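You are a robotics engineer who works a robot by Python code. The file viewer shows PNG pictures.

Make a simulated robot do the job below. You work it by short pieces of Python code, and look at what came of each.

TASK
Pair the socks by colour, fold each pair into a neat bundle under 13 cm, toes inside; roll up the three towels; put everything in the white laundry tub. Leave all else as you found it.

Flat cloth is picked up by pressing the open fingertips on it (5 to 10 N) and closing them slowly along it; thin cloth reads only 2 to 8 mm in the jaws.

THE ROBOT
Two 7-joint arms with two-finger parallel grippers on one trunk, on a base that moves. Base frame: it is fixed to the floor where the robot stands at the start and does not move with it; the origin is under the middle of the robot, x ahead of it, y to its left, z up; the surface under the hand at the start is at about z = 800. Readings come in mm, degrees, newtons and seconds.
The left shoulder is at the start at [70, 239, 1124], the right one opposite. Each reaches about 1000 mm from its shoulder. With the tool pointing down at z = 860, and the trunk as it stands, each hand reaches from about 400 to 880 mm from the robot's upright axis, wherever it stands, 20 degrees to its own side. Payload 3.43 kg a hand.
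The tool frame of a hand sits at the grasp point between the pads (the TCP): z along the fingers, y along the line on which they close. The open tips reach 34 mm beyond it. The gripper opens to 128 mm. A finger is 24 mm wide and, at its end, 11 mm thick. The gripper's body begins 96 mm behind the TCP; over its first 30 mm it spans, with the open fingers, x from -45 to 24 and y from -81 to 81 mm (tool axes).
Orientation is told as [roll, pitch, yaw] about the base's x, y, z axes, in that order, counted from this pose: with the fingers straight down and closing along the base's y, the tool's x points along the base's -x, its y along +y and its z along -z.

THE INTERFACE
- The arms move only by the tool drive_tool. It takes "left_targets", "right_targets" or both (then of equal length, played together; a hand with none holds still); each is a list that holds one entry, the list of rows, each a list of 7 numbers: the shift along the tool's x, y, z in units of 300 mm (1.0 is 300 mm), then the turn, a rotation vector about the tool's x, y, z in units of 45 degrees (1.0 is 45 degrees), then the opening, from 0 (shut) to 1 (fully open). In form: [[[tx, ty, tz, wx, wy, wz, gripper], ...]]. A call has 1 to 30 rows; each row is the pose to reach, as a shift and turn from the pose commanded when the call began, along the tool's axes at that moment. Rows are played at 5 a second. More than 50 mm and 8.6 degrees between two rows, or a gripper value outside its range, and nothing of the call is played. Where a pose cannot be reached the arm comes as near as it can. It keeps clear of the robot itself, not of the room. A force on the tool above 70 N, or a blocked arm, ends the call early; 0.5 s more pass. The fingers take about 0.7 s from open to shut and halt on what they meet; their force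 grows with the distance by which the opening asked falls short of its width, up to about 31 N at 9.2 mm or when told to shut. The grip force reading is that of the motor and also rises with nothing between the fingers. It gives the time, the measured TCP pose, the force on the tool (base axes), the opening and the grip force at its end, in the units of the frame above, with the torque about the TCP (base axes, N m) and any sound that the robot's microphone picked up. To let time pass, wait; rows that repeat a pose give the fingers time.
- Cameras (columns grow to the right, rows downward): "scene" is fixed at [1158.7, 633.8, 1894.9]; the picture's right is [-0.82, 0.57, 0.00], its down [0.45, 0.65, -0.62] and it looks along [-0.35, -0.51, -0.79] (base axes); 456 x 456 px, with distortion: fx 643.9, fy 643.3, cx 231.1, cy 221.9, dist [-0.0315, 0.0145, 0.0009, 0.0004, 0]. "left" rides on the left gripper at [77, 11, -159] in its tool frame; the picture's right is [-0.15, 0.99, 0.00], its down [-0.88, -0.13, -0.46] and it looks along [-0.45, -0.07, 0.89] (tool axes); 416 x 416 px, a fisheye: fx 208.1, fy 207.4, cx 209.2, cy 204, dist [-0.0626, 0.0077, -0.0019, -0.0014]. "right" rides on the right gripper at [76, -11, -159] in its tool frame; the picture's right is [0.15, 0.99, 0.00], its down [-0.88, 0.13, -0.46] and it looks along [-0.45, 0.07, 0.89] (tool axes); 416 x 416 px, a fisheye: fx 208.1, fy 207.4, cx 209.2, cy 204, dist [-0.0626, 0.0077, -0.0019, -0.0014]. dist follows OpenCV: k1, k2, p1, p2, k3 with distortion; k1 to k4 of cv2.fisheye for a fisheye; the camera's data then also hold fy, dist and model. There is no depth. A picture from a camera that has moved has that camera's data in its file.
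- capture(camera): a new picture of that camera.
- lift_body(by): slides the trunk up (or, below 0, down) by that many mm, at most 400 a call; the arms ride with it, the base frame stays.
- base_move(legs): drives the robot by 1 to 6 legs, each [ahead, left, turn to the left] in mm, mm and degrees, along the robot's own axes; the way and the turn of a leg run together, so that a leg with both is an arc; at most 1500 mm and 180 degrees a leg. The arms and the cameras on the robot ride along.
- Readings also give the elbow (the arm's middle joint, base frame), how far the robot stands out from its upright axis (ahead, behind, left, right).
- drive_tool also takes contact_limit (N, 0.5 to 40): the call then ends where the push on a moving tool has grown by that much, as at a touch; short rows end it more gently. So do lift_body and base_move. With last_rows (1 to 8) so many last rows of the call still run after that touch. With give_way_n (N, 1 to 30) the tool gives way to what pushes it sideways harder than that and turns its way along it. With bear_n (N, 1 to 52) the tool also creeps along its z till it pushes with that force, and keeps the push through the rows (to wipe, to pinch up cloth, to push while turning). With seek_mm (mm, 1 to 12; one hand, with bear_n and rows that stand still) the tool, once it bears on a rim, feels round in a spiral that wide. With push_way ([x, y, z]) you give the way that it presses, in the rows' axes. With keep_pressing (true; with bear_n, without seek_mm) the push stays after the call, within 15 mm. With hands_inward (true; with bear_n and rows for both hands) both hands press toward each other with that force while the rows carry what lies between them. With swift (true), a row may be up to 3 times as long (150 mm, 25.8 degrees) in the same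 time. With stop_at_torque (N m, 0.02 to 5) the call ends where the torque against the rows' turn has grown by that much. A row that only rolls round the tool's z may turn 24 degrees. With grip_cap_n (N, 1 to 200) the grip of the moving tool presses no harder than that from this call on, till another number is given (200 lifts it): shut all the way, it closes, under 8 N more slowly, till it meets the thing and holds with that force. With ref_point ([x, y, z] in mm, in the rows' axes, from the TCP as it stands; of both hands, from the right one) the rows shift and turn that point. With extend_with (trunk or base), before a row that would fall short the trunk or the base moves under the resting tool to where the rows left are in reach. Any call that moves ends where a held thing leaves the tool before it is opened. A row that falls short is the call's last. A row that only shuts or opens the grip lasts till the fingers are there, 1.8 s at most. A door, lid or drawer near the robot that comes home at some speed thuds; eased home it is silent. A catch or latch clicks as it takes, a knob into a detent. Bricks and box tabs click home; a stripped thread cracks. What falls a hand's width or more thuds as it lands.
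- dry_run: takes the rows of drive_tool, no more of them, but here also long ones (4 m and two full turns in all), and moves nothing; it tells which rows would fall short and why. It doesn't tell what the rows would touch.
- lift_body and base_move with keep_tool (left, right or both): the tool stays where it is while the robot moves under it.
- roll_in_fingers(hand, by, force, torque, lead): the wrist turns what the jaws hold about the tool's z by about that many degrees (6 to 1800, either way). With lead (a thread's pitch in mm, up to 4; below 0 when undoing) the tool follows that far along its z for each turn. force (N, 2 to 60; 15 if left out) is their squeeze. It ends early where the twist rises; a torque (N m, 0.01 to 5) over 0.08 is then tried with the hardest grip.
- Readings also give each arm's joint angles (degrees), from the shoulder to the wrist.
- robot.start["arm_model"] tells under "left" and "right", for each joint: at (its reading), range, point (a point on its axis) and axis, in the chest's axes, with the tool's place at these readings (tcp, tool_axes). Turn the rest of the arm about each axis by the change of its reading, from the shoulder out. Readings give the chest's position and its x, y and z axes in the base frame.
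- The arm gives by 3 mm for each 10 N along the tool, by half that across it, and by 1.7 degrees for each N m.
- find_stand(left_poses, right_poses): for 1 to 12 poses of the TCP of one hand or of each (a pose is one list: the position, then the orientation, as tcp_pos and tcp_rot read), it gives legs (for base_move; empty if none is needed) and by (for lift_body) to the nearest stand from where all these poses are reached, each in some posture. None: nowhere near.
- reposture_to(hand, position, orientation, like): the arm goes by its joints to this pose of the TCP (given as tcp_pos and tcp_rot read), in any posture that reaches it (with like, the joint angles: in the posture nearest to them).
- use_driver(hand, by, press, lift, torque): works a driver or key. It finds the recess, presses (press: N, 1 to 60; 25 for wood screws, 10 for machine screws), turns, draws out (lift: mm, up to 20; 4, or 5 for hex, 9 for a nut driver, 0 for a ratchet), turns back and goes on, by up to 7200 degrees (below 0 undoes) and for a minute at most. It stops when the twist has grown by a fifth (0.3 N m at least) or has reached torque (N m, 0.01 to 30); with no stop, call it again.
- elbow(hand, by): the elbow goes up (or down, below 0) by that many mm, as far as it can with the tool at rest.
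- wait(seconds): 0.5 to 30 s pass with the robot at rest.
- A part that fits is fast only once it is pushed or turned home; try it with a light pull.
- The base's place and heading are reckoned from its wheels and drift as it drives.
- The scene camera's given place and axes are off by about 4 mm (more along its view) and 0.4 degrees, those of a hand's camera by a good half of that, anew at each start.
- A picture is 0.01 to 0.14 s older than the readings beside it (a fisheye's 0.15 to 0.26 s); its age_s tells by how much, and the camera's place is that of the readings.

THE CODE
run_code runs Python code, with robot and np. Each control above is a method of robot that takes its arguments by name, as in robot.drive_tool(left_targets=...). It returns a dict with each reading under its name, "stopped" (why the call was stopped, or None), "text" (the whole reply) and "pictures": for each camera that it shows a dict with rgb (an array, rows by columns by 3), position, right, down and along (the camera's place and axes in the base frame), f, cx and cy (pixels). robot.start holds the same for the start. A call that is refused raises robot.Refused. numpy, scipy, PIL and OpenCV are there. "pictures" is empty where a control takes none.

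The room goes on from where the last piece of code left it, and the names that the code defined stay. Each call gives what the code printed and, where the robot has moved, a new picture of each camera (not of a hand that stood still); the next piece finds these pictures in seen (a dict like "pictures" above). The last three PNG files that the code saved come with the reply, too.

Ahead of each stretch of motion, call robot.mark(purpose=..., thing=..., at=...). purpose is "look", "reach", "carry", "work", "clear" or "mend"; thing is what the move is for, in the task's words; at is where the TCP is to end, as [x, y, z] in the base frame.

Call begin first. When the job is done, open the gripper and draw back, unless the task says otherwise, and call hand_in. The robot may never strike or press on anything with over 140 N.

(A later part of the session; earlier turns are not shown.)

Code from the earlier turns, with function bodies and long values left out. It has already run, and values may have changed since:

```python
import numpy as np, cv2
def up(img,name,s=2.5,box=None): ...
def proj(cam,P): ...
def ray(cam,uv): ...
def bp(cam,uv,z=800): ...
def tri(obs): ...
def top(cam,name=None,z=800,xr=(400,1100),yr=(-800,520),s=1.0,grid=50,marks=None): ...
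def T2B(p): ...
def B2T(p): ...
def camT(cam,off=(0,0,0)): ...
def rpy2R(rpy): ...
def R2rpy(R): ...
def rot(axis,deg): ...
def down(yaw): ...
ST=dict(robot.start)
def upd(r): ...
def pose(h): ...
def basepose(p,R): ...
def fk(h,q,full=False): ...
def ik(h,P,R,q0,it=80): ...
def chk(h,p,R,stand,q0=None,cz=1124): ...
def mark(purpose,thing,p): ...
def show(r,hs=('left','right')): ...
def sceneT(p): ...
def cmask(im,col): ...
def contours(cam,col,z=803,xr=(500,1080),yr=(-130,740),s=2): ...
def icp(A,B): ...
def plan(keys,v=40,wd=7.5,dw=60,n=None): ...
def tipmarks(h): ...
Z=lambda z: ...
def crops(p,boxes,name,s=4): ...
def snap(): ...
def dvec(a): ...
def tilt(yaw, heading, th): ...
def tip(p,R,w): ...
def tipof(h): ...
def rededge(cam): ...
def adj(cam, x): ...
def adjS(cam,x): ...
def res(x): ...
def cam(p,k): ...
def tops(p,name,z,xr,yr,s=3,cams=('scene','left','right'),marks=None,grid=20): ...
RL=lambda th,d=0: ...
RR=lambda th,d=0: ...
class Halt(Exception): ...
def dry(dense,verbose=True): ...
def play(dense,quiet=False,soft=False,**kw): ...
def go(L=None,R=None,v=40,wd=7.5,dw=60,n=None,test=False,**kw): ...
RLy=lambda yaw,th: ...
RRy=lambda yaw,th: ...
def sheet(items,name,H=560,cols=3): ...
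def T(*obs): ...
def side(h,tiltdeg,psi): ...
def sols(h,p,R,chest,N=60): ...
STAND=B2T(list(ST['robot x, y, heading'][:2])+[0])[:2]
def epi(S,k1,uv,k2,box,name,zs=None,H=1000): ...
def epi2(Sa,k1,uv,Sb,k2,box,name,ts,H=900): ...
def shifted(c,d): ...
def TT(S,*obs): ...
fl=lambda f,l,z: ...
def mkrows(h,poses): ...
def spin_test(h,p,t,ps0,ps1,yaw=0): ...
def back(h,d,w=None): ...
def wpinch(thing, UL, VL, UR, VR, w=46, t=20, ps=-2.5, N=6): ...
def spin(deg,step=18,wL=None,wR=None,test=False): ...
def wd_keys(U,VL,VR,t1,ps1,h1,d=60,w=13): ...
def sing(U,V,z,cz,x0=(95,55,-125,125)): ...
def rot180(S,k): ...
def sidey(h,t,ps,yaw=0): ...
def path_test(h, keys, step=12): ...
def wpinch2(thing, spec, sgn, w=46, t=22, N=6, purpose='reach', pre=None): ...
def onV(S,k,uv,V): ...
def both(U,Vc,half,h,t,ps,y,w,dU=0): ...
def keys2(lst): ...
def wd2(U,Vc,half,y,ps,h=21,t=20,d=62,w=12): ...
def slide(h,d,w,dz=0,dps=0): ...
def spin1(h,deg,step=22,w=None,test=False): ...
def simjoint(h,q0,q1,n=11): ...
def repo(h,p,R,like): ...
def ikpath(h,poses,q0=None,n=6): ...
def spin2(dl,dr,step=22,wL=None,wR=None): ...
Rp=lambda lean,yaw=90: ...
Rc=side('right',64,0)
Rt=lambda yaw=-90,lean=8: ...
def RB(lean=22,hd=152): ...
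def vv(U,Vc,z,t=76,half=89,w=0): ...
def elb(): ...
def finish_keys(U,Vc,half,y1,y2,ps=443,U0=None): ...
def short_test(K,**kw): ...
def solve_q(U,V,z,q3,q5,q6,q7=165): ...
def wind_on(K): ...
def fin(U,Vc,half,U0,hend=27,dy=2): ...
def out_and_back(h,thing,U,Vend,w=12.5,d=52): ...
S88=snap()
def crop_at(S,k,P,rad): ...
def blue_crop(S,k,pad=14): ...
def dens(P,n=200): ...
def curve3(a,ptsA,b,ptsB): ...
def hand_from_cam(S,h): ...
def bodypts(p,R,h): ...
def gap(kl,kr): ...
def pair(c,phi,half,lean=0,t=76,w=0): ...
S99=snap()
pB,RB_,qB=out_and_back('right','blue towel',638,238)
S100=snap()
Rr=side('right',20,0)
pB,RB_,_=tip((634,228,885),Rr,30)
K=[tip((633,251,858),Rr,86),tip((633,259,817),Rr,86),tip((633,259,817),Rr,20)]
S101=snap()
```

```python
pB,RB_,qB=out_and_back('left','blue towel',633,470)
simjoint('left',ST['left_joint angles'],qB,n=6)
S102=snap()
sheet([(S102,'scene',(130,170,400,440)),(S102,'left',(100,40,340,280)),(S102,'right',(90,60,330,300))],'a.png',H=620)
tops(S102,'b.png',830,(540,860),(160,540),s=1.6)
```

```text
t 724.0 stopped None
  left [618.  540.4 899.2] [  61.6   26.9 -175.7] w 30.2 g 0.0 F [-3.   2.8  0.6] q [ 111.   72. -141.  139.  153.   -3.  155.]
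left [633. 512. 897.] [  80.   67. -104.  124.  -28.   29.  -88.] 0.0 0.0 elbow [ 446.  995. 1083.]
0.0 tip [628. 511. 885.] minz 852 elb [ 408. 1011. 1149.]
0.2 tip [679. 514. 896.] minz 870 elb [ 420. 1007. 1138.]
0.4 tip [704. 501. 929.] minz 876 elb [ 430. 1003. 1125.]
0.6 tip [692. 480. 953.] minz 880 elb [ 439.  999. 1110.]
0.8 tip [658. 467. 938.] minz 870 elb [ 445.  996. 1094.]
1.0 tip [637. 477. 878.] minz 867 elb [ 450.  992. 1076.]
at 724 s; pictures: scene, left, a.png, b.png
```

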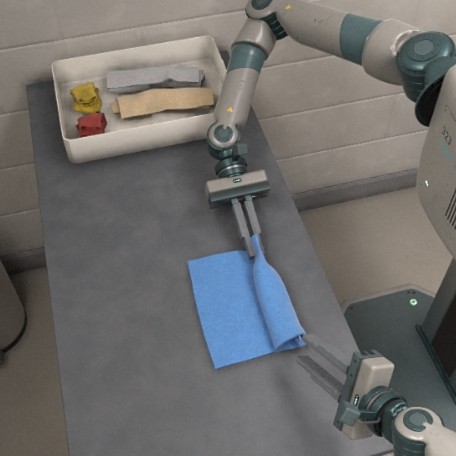

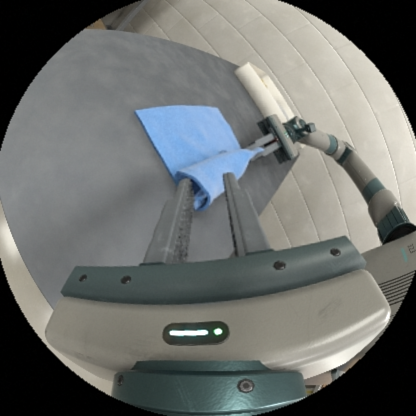

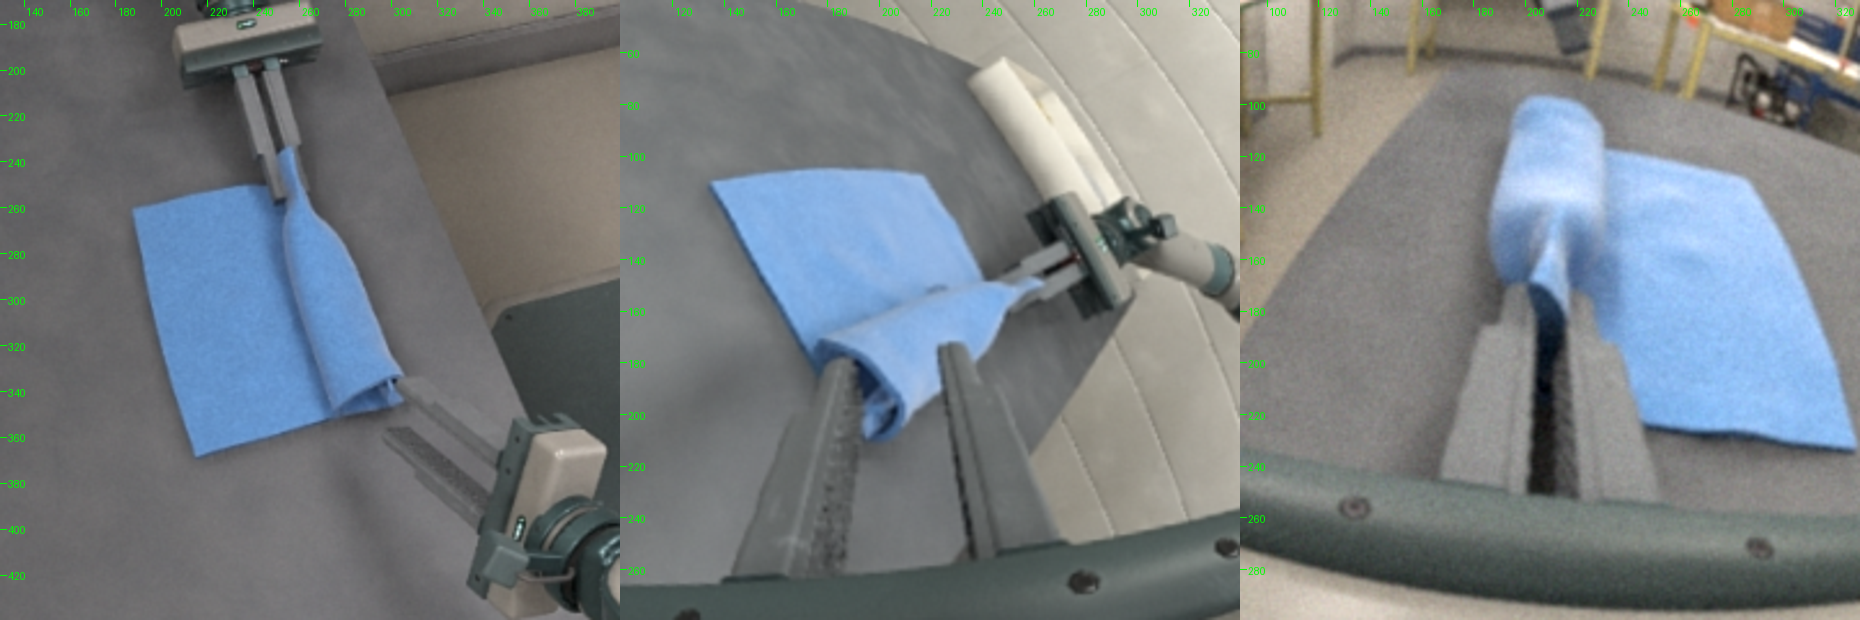

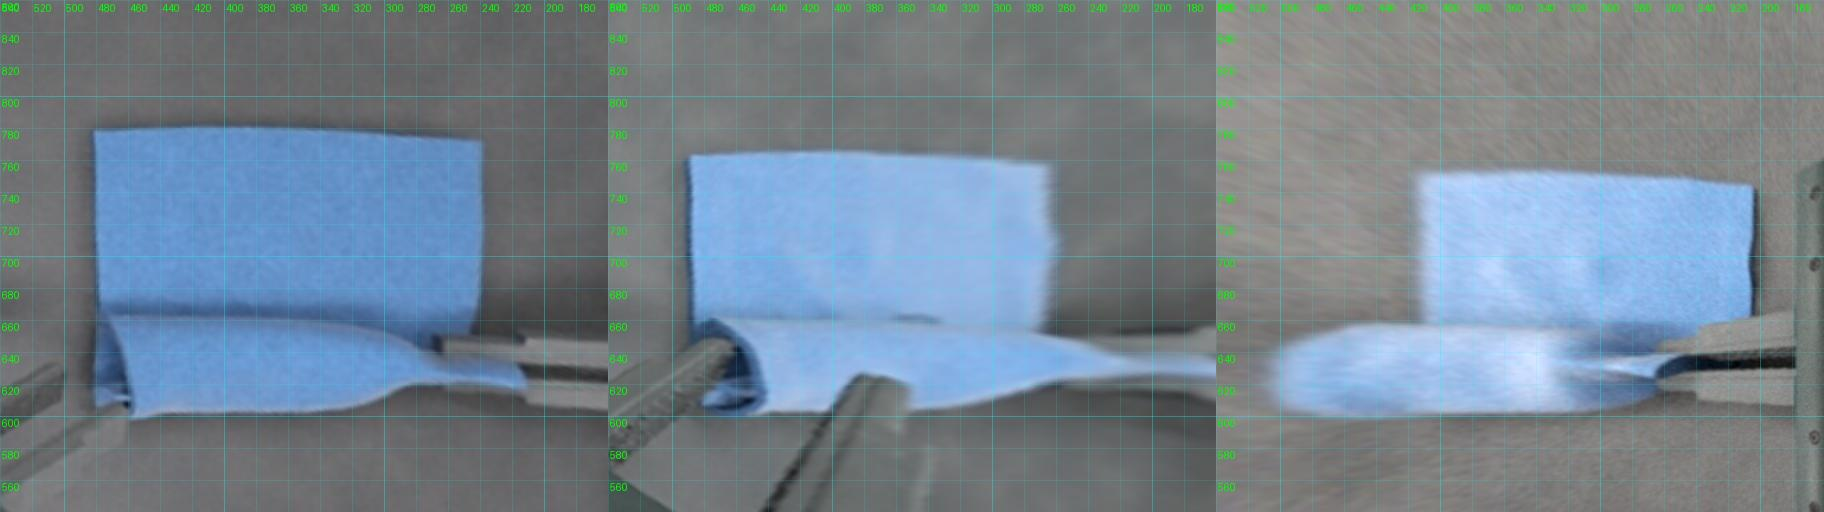

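```python
Rl=side('left',20,0)
pB,RB_,_=tip((633,474,885),Rl,30)
mark('reach','blue towel',tip((632,435,817),Rl,0)[0])
r=repo('left',pB,RB_,qB)
K=[tip((632,443,858),Rl,90),tip((632,435,817),Rl,90),tip((632,435,817),Rl,20)]
go(L=K,n=[3,3,5],v=25,quiet=True)
r=go(L=[(None,None,0)],n=[1])
S103=snap()
sheet([(S103,'scene',(130,170,400,440)),(S103,'left',(90,60,330,300)),(S103,'right',(90,60,330,300))],'a.png',H=620)
tops(S103,'b.png',804,(540,860),(160,540),s=1.6)
```

```text
t 730.2 stopped None
  left [632.3 506.  896.5] [ 0.3 69.9 90.5] w 30.2 g 0.0 F [-1.9  2.8  1.1] q [  77.   68. -100.  126.  -33.   28.  -83.]
{'left_elbow': array([ 443.,  995., 1072.]), 'right_elbow': array([ 444., -246., 1037.])}
t 734.8 stopped None
  left [631.7 466.6 829.4] [-0.4 70.1 89.1] w 10.4 g 29.4 F [-2.6  3.3  4.3] q [  69.   60. -101.  122.  -34.   22.  -90.]
at 735 s; pictures: scene, left, a.png, b.png
```

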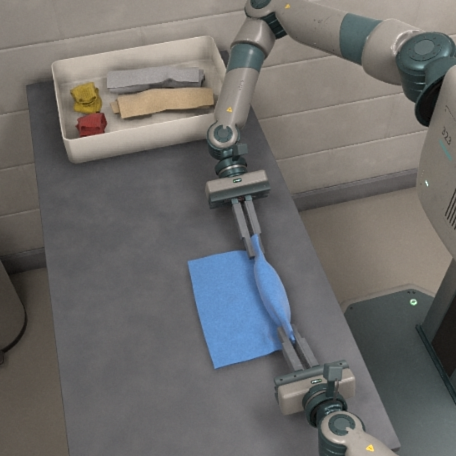

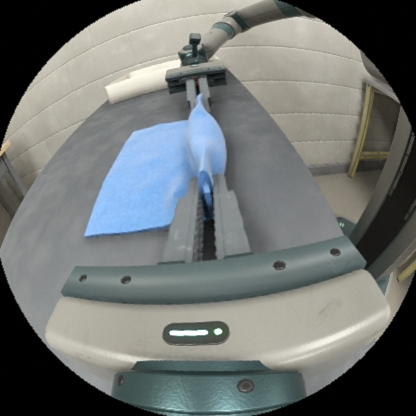

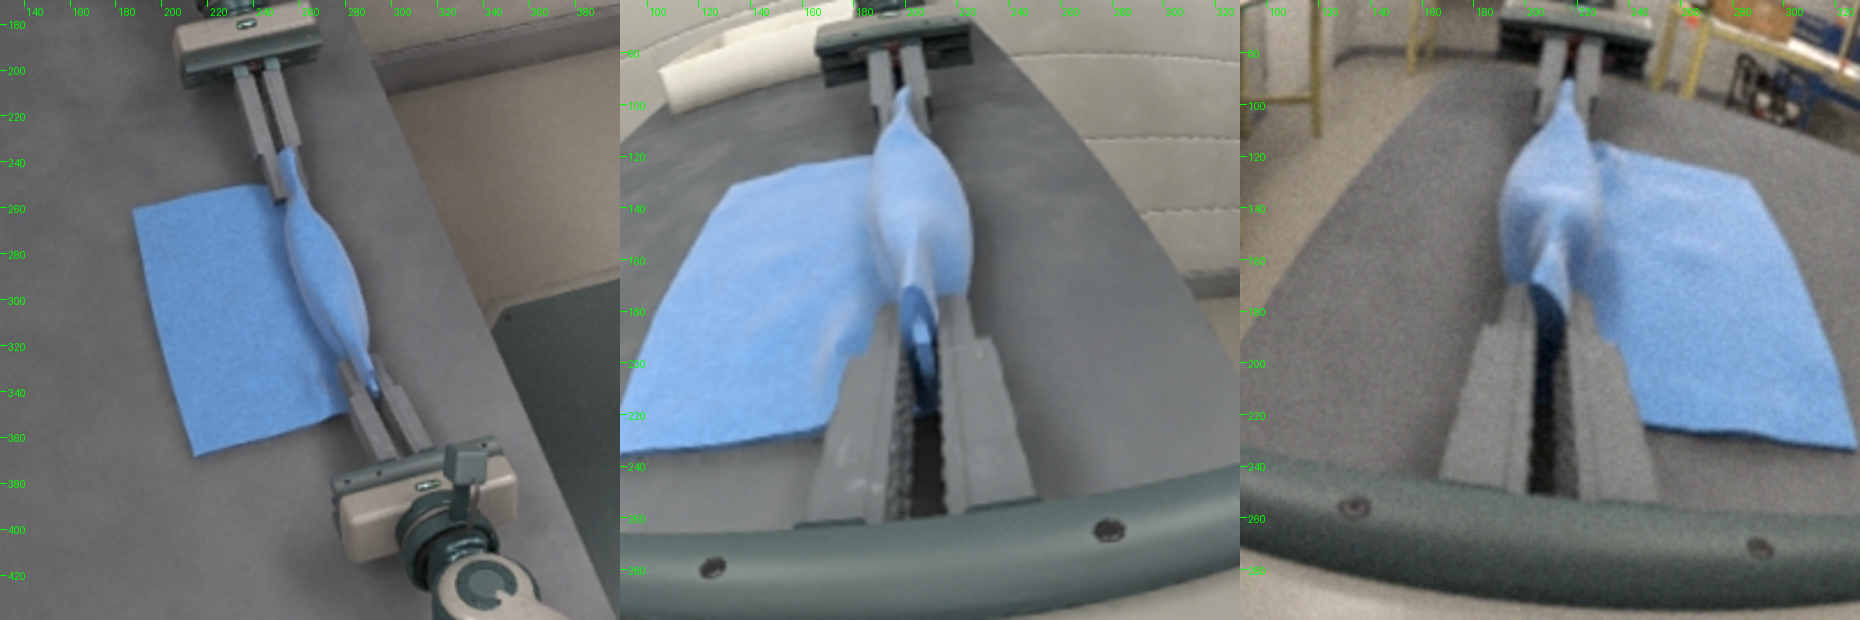

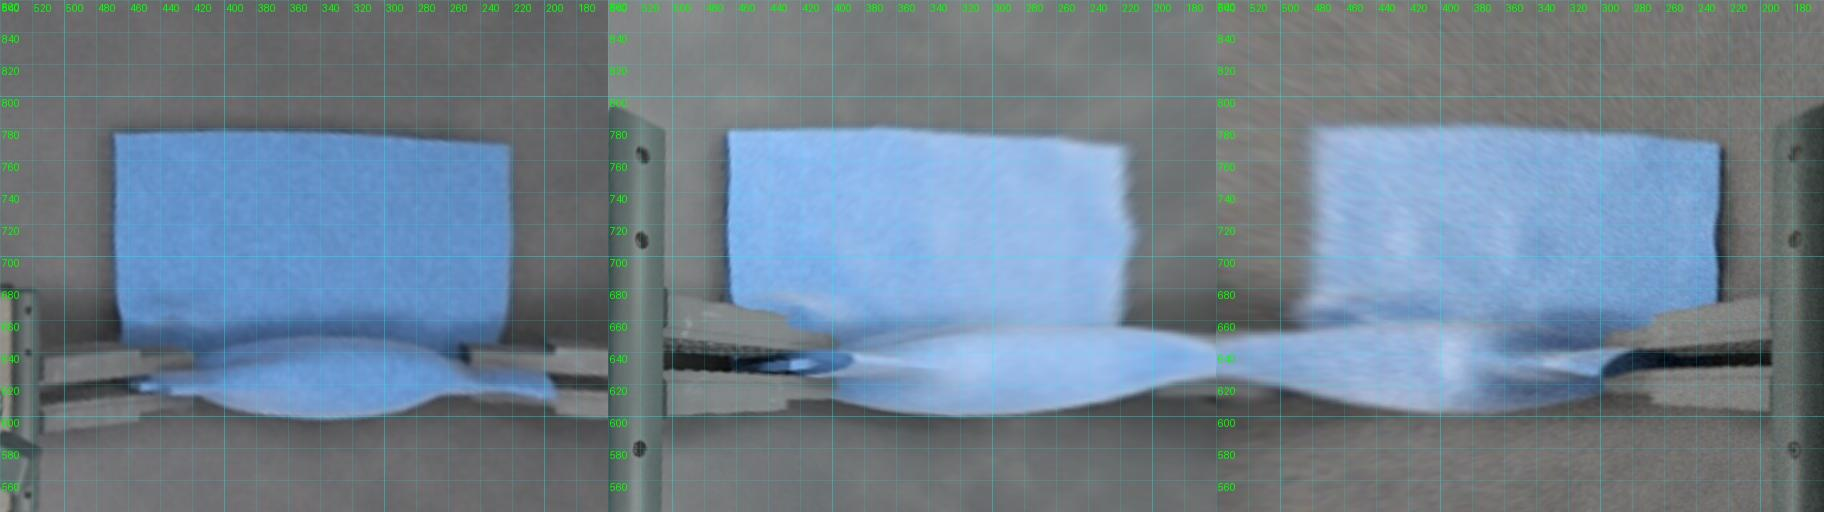

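```python
Vc,half=347,88
K=[both(638,Vc,half+.5,56,15,8,0,0),both(672,Vc,half+1.5,104,8,40,0,0)]
mark('work','blue towel',K[-1][0][0])
go(**keys2(K),v=28,wd=8.2,quiet=True)
r=spin(260,step=19)
K=fin(642,Vc,half+3,673)
sh=[4,8,11,13,14,14]
K=[tuple((p+np.array([0,s,0]),R,w) for p,R,w in k) for k,s in zip(K,sh)]
print(short_test(K))
S104=snap()
sheet([(S104,'scene',(130,170,400,440)),(S104,'left',(90,60,330,300)),(S104,'right',(90,60,330,300))],'a.png',H=620)
```

```text
t 740.5 stopped None
  left [672.5 470.6 908.3] [-80.7  29.5   4.9] w 8.6 g 24.1 F [-1.3  2.2 -0.1] q [ 101.   53. -136.  118.   34.   35.  153.]
  right [672.7 224.6 908.5] [80.5 29.4 -4.8] w 7.6 g 30.0 F [-1.6  2.7 -2.2] q [ 101.   59. -135.  116.   23.   39.  163.]
{'left_elbow': array([ 534.,  938., 1148.]), 'right_elbow': array([ 498., -224., 1141.])}
(19, 'every row is in reach')
at 741 s; pictures: scene, right, left, a.png
```

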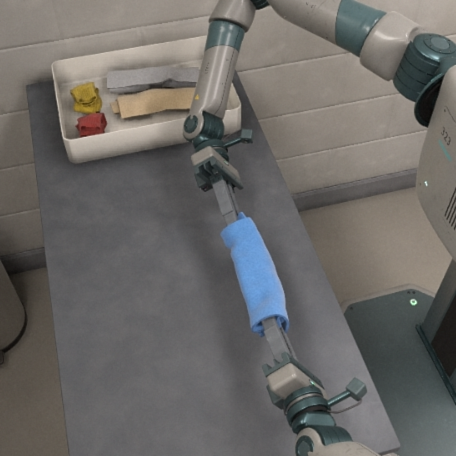

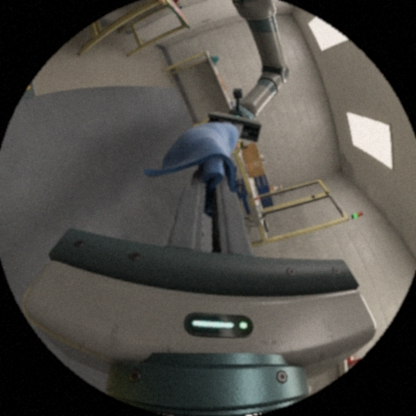

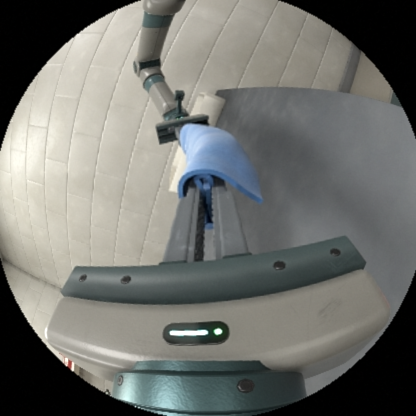

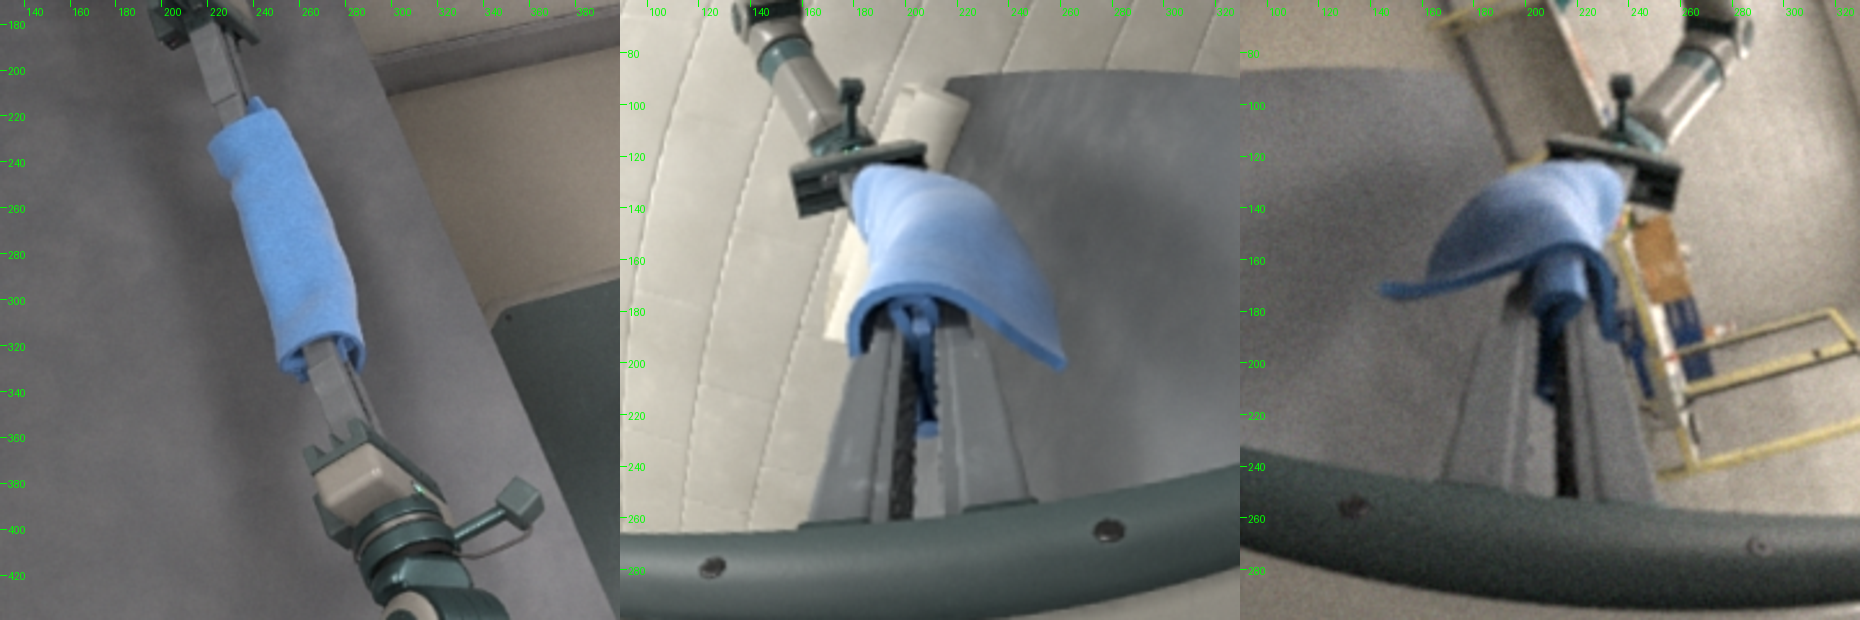

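```python
mark('work','blue towel',K[-1][0][0])
print(wind_on(K))
S105=snap()
sheet([(S105,'scene',(130,170,400,440)),(S105,'left',(90,60,330,300)),(S105,'right',(90,60,330,300))],'a.png',H=620)
tops(S105,'b.png',835,(540,760),(160,540),s=1.6)
```

```text
t 744.0 stopped None
  left [638.6 476.2 859.9] [ 54.1  50.1 172. ] w 8.0 g 22.6 F [-1.9  1.7  1.2] q [  94.   60. -132.  137.  136.   14.  146.]
  right [638.  242.9 859.4] [ -53.9   50.2 -171.5] w 7.6 g 29.3 F [-1.3  2.1 -1.3] q [  96.   63. -134.  136.  121.   10.  159.]
{'left_elbow': array([ 493.,  969., 1114.]), 'right_elbow': array([ 473., -241., 1121.])}
t 745.7 stopped None
  left [631.9 474.1 843.1] [  61.1    8.7 -166. ] w 8.0 g 22.5 F [-2.5 -1.6  1.5] q [  96.   58. -133.  137.  162.   12.  167.]
  right [631.9 248.5 844. ] [-61.    8.7 166.1] w 7.6 g 29.7 F [-0.8  5.1 -0.6] q [  98.   60. -135.  137.  160.    9.  168.]
{'left_elbow': array([ 507.,  959., 1125.]), 'right_elbow': array([ 489., -231., 1129.])}
True
at 746 s; pictures: scene, right, left, a.png, b.png
```

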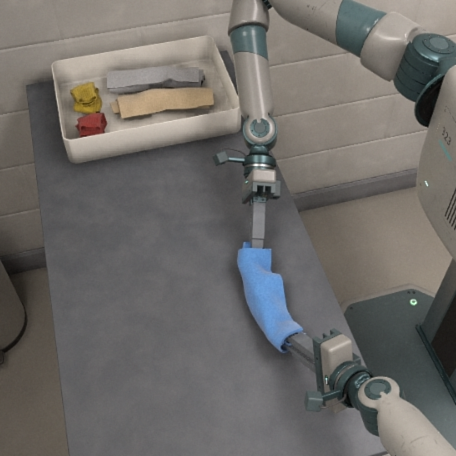

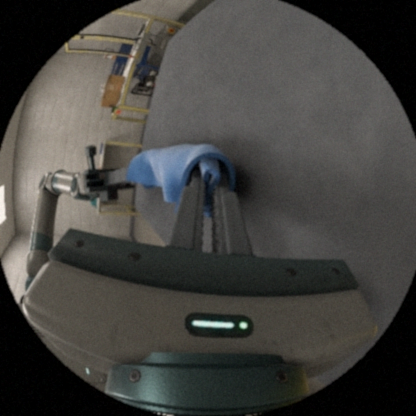

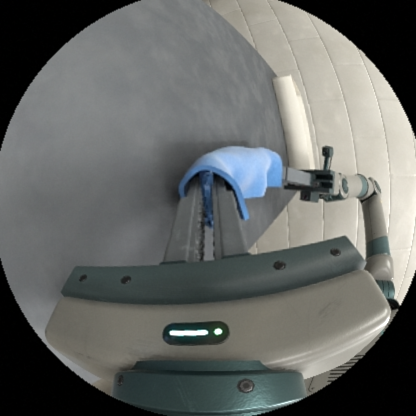

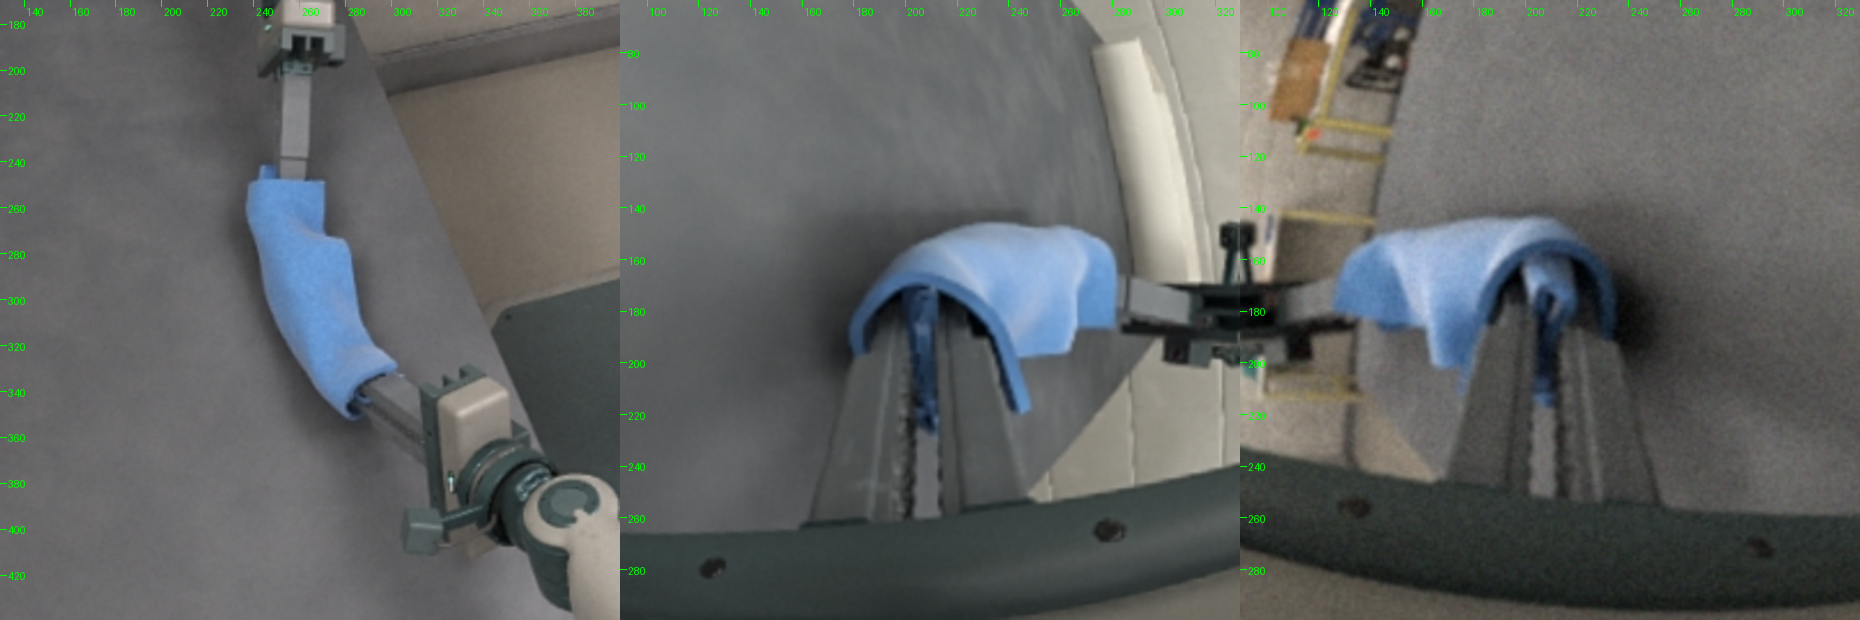

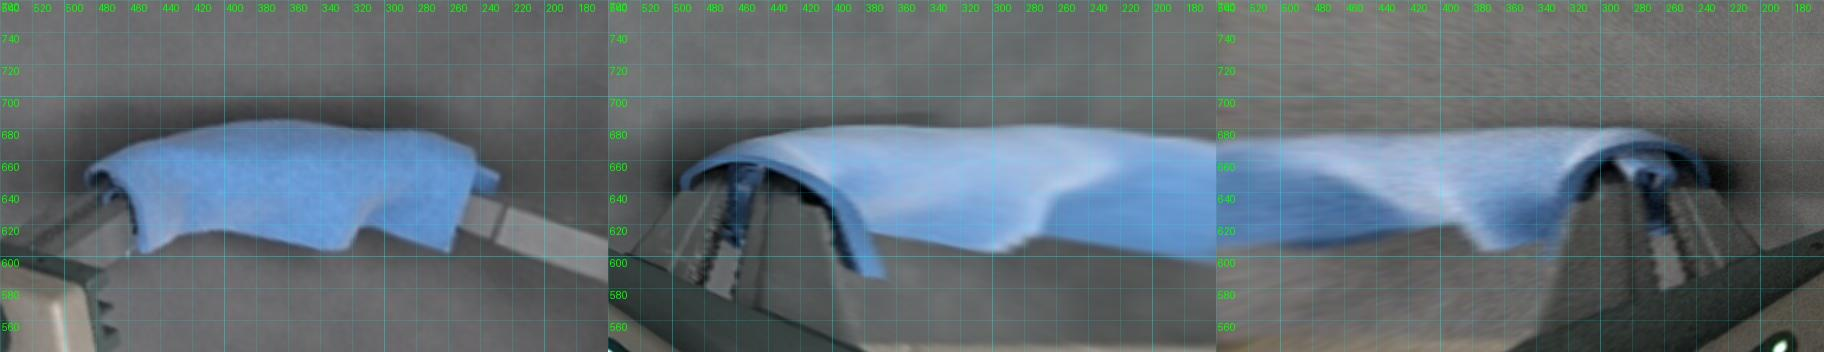

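```python
h='right'
K=[slide(h,0,23,2),slide(h,58,23,0,-4)]
p=K[-1][0]+34*K[-1][1][:,2]
K.append(tip((p[0]+4,p[1]-12,885),sidey(h,25,420,18),40))
mark('clear','blue towel',K[1][0])
go(R=K,n=[2,4,3],v=22,wd=8.2)
pB,RB_,_=tip((643,335,905),Rc,40)
qB=chk(h,np.round(pB),RB_,STAND,[100,50,-115,128,-65,40,-30])
simjoint(h,ST['right_joint angles'],qB,n=6)
S106=snap()
sheet([(S106,'scene',(130,170,400,440)),(S106,'left',(90,60,330,300)),(S106,'right',(90,60,330,300))],'a.png',H=620)
tops(S106,'b.png',830,(540,760),(160,540),s=1.6)
tops(S88,'c.png',825,(540,1000),(-440,-80),s=1.6,cams=('scene','right'))
```

```text
t 748.3 stopped None
  right [616.5 176.5 899.1] [-61.3  26.6 175.3] w 40.0 g 0.1 F [-1.   0.7 -2.2] q [ 116.   76. -144.  138.  149.   -8.  159.]
right [643. 320. 936.] [ 113.   37. -115.  129.  -79.   44.   -5.] 0.1 0.0 elbow [ 590.  -99. 1256.]
0.0 tip [626. 206. 885.] minz 852 elb [ 380. -280. 1145.]
0.2 tip [691. 235. 930.] minz 905 elb [ 431. -259. 1171.]
0.4 tip [ 678.  306. 1005.] minz 949 elb [ 479. -230. 1194.]
0.6 tip [ 596.  356. 1015.] minz 972 elb [ 523. -193. 1215.]
0.8 tip [559. 348. 948.] minz 919 elb [ 562. -150. 1233.]
1.0 tip [648. 332. 897.] minz 892 elb [ 595. -102. 1248.]
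at 748 s; pictures: scene, right, a.png, b.png, c.png
```

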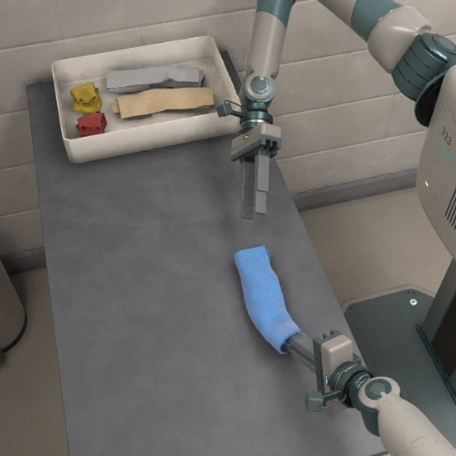

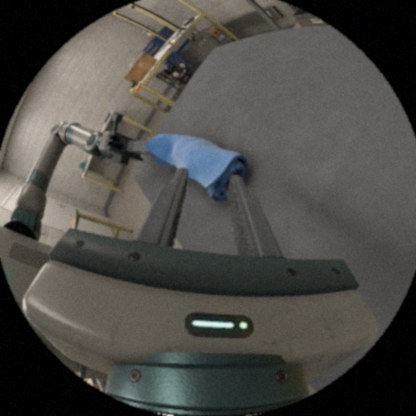

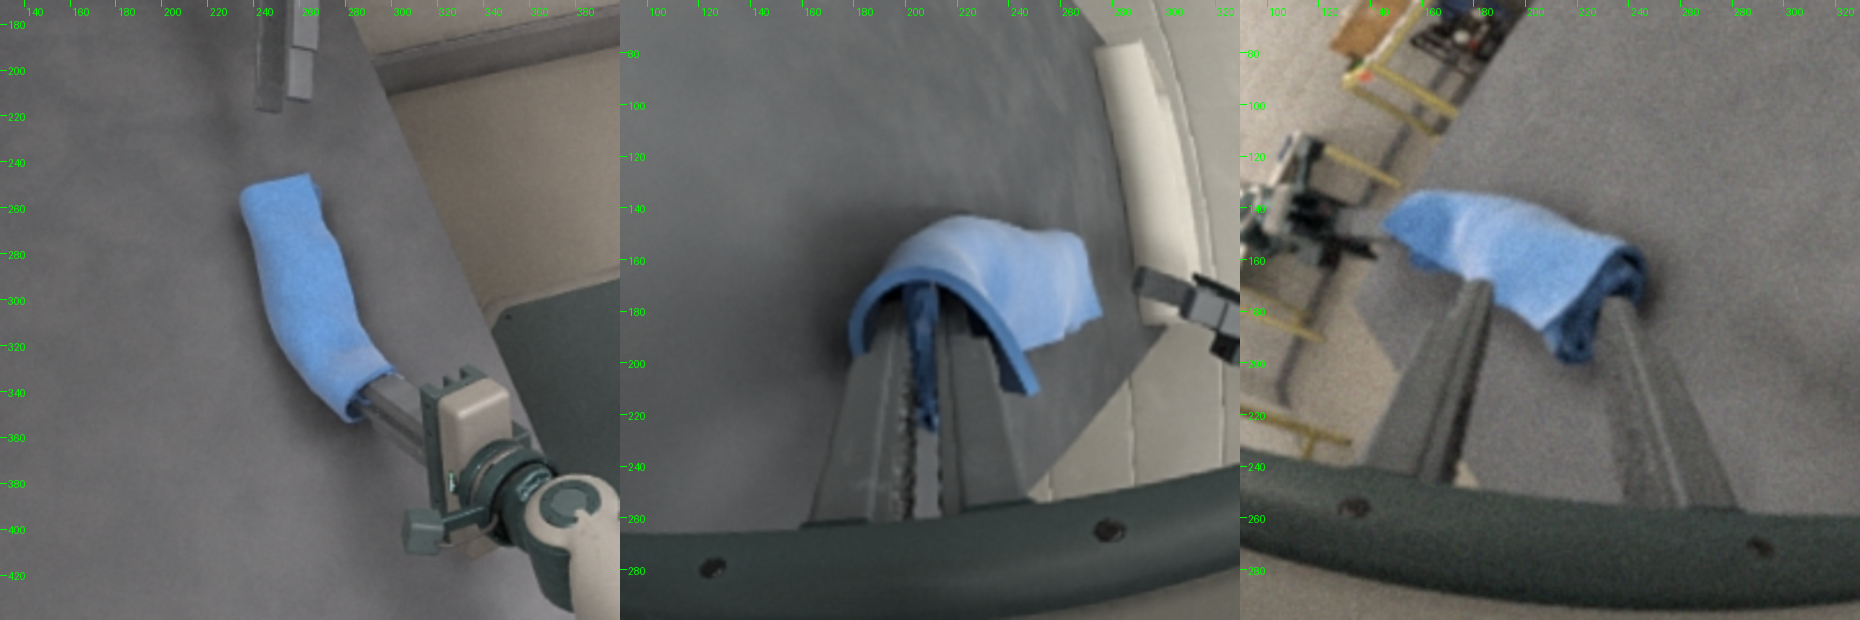

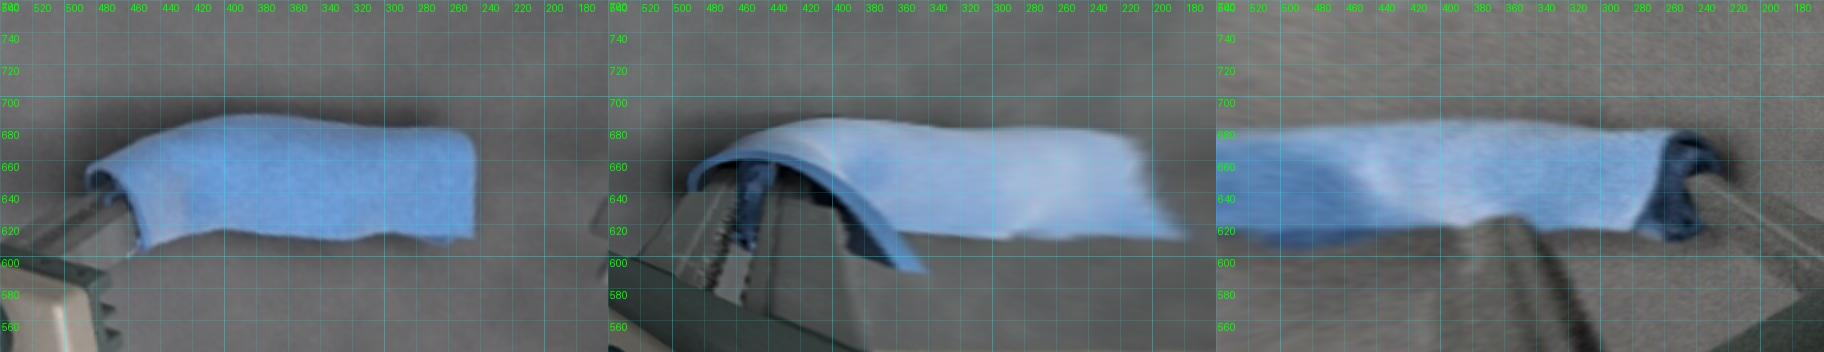

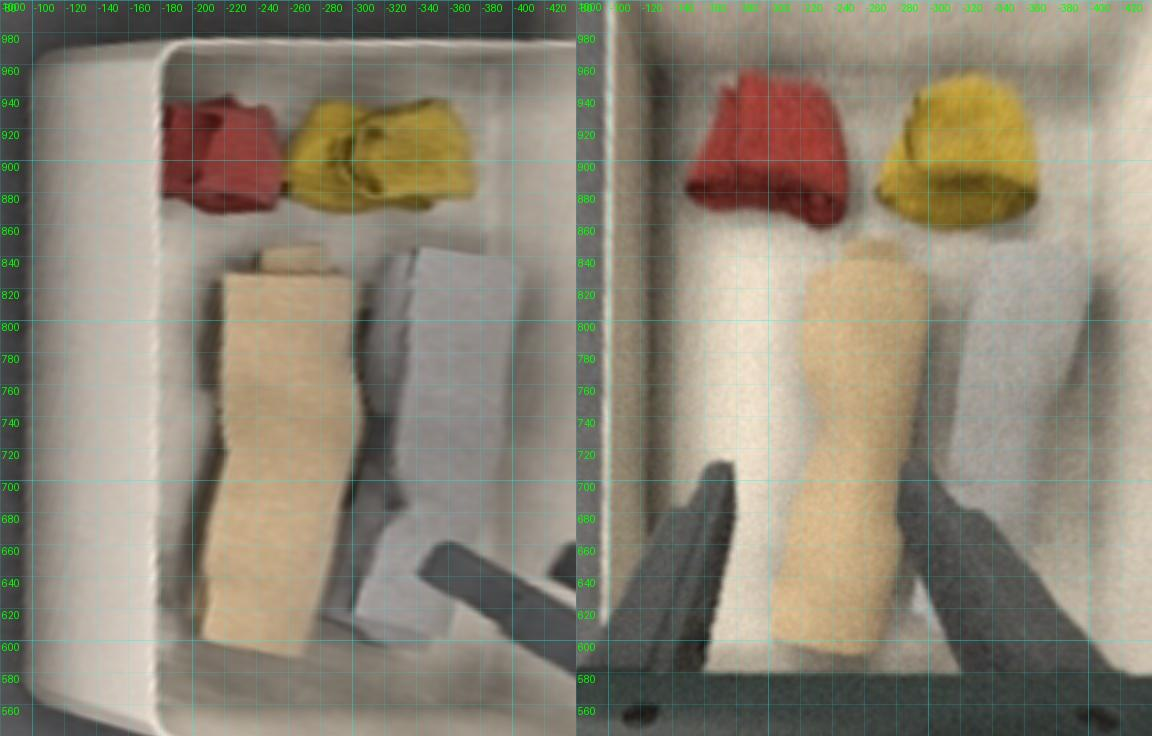

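```python
pB,RB_,_=tip((647,340,905),Rc,40)
mark('reach','blue towel',tip((647,372,811),Rc,0)[0])
r=repo('right',pB,RB_,qB)
K=[tip((647,361,866),Rc,100),tip((647,372,811),Rc,100),tip((646,372,811),Rc,34),tip((646,372,811),Rc,17)]
r=go(R=K,n=[3,3,5,2],v=25)
S107=snap()
sheet([(S107,'scene',(130,170,400,440)),(S107,'left',(90,60,330,300)),(S107,'right',(60,40,360,340))],'a.png',H=620)
```

```text
t 755.8 stopped None
  right [647.3 325.4 935.6] [ -0.2  26.  -90. ] w 40.0 g 0.0 F [-0.6  0.9 -0.9] q [ 112.   37. -112.  129.  -80.   47.   -3.]
{'left_elbow': array([ 507.,  960., 1126.]), 'right_elbow': array([ 597., -100., 1242.])}
t 770.0 stopped None
  right [646.7 357.  843.9] [  0.1  26.4 -89.9] w 20.2 g 9.2 F [0.4 2.7 3.9] q [ 102.   30. -116.  127.  -97.   41.    6.]
at 770 s; pictures: scene, right, a.png
```

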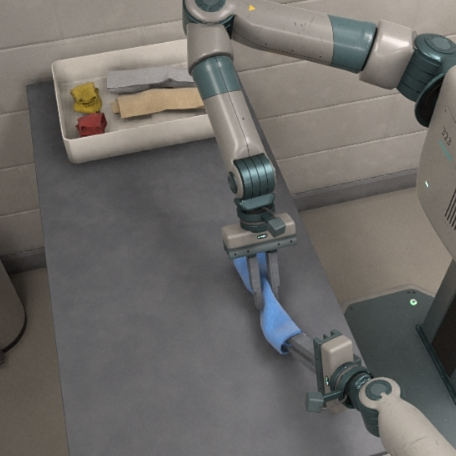

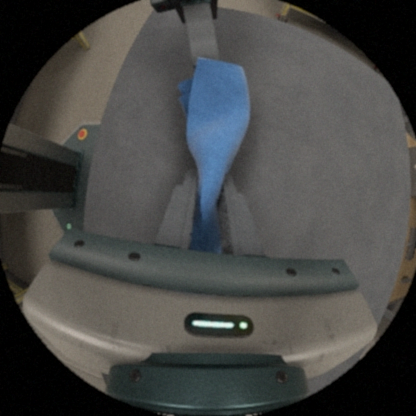

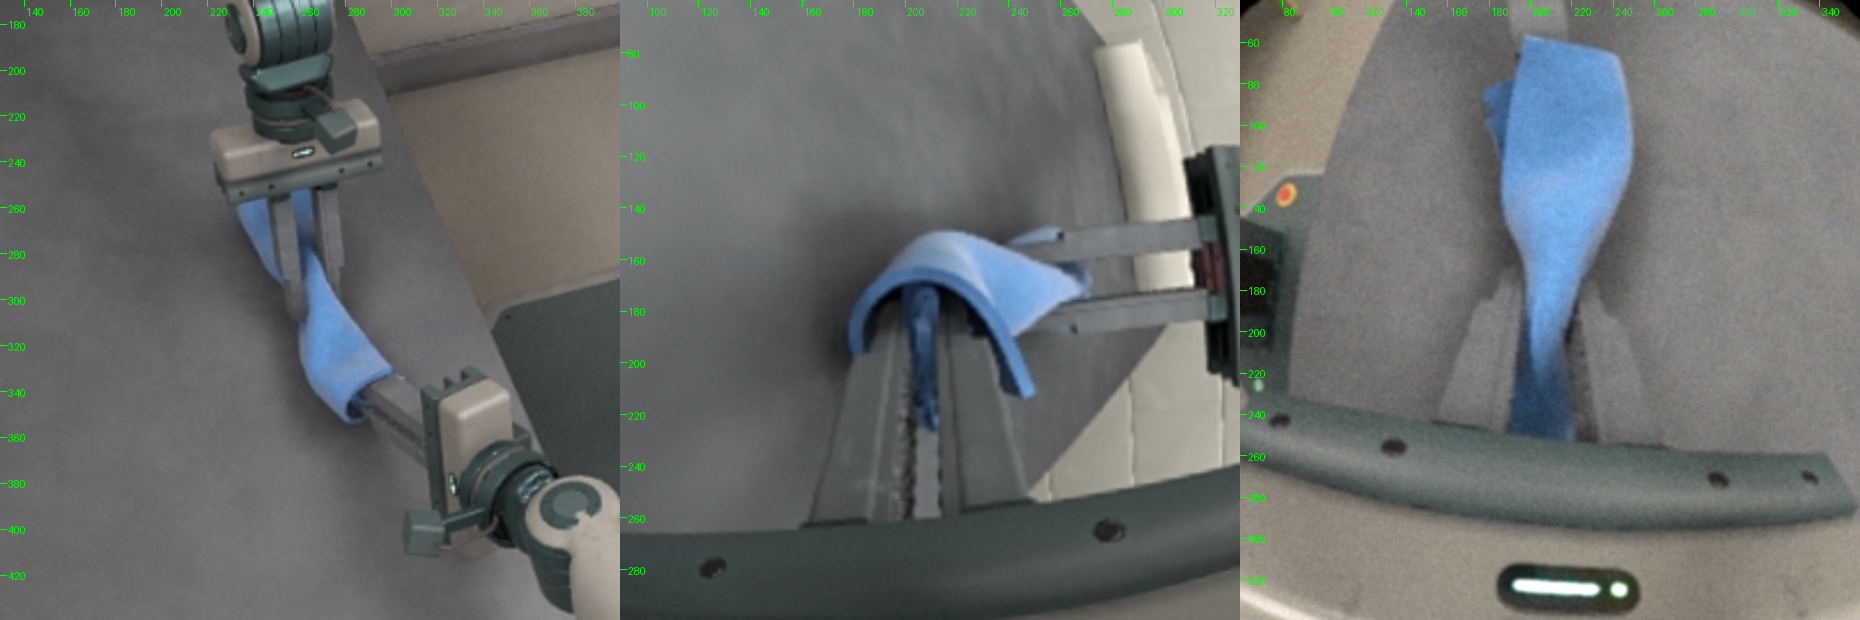

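```python
h='left'
K=[slide(h,0,23,2),slide(h,58,23,0,-4)]
p=K[-1][0]+34*K[-1][1][:,2]
K.append(tip((p[0]+4,p[1]+22,895),sidey(h,25,420,18),60))
mark('clear','blue towel',K[1][0])
go(L=K,R=[(None,None,13)]*3,n=[2,4,3],v=22,wd=8.2)
S108=snap()
sheet([(S108,'scene',(130,170,400,440)),(S108,'left',(90,60,330,300)),(S108,'right',(60,40,360,340))],'a.png',H=620)
```

```text
t 773.4 stopped None
  left [616.8 556.3 910. ] [  61.4   26.7 -175.8] w 60.4 g 0.0 F [-2.   2.8 -0.1] q [ 118.   74. -146.  138.  152.   -7.  158.]
  right [646.7 357.2 843.7] [ -0.1  26.1 -90. ] w 17.6 g 16.3 F [0.2 1.5 3.8] q [ 102.   30. -116.  127.  -96.   41.    6.]
at 773 s; pictures: scene, left, a.png
```

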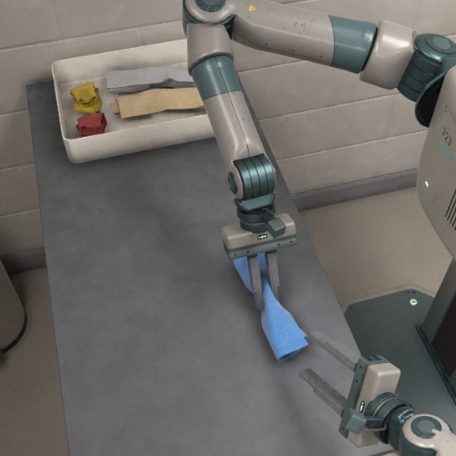

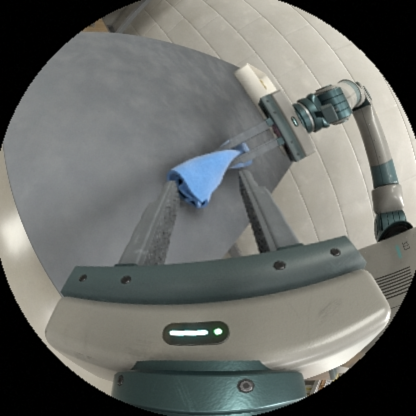

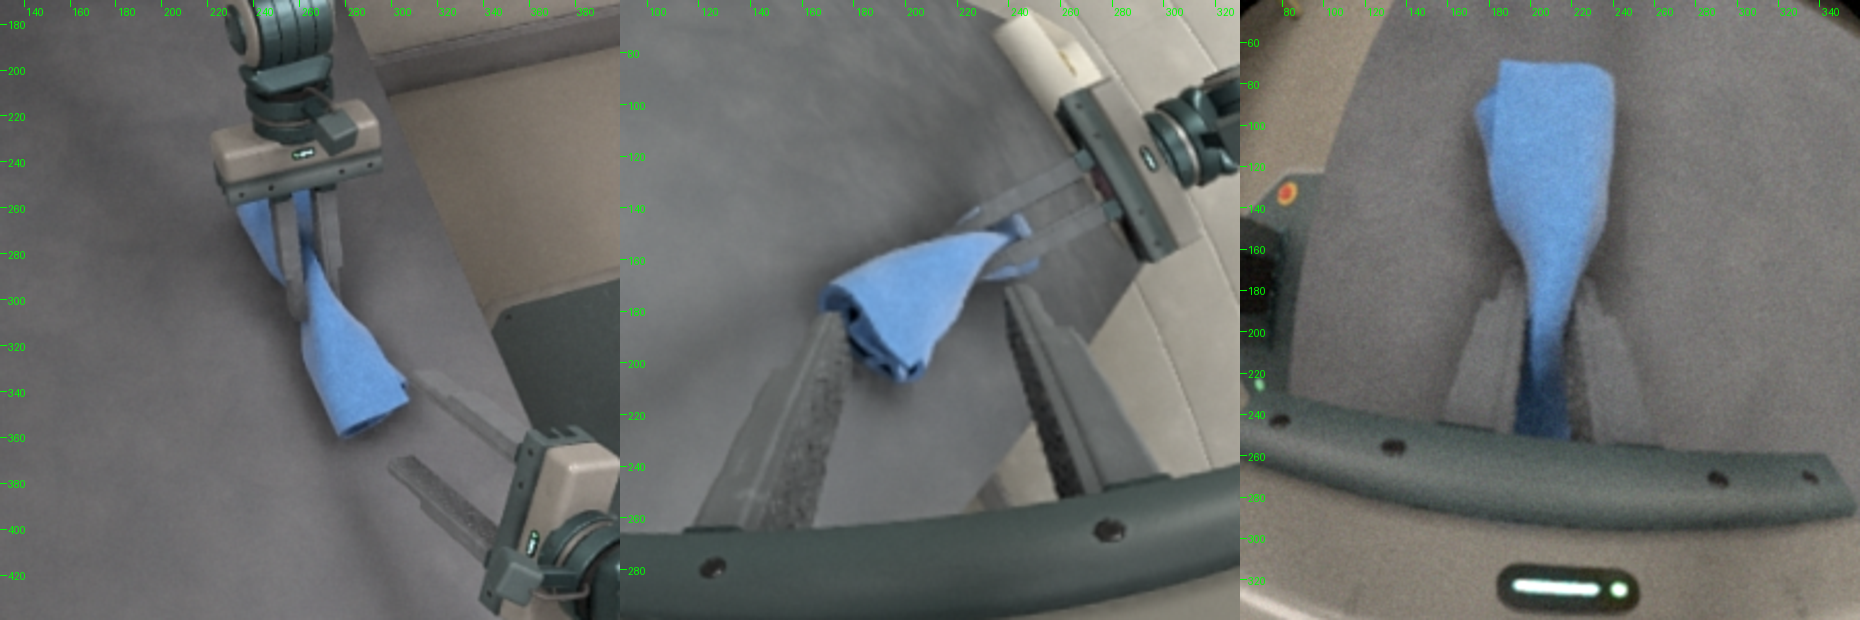

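```python
w=13
K=[tip((650,368,850),Rc,w),tip((684,275,958),Rt(-24,0),w),tip((718,-10,995),Rt(-82,0),w),tip((727,-152,975),Rt(-92,-4),w),tip((727,-172,920),Rt(-92,-5),w)]
mark('carry','blue towel',tip((727,-172,816),Rt(-92,-5),w)[0])
r=go(R=K,v=[22,40,44,34,24],wd=7); elb()
S109=snap()
sheet([(S109,'scene',(40,10,290,260)),(S109,'left',(200,40,400,240)),(S109,'right',(0,0,416,416))],'a.png',H=620)
tops(S109,'b.png',880,(540,1000),(-440,-80),s=1.6,cams=('scene','right'))
```

```text
t 778.3 stopped None
  right [ 709.1 -175.3  949.4] [ -5.   26.2 175.9] w 16.6 g 13.1 F [ 0.2  1.2 -0.8] q [ 128.   91. -120.  115.  -96.   71.   28.]
{'left_elbow': array([ 388., 1018., 1159.]), 'right_elbow': array([ 284., -298., 1120.])}
at 778 s; pictures: scene, right, a.png, b.png
```

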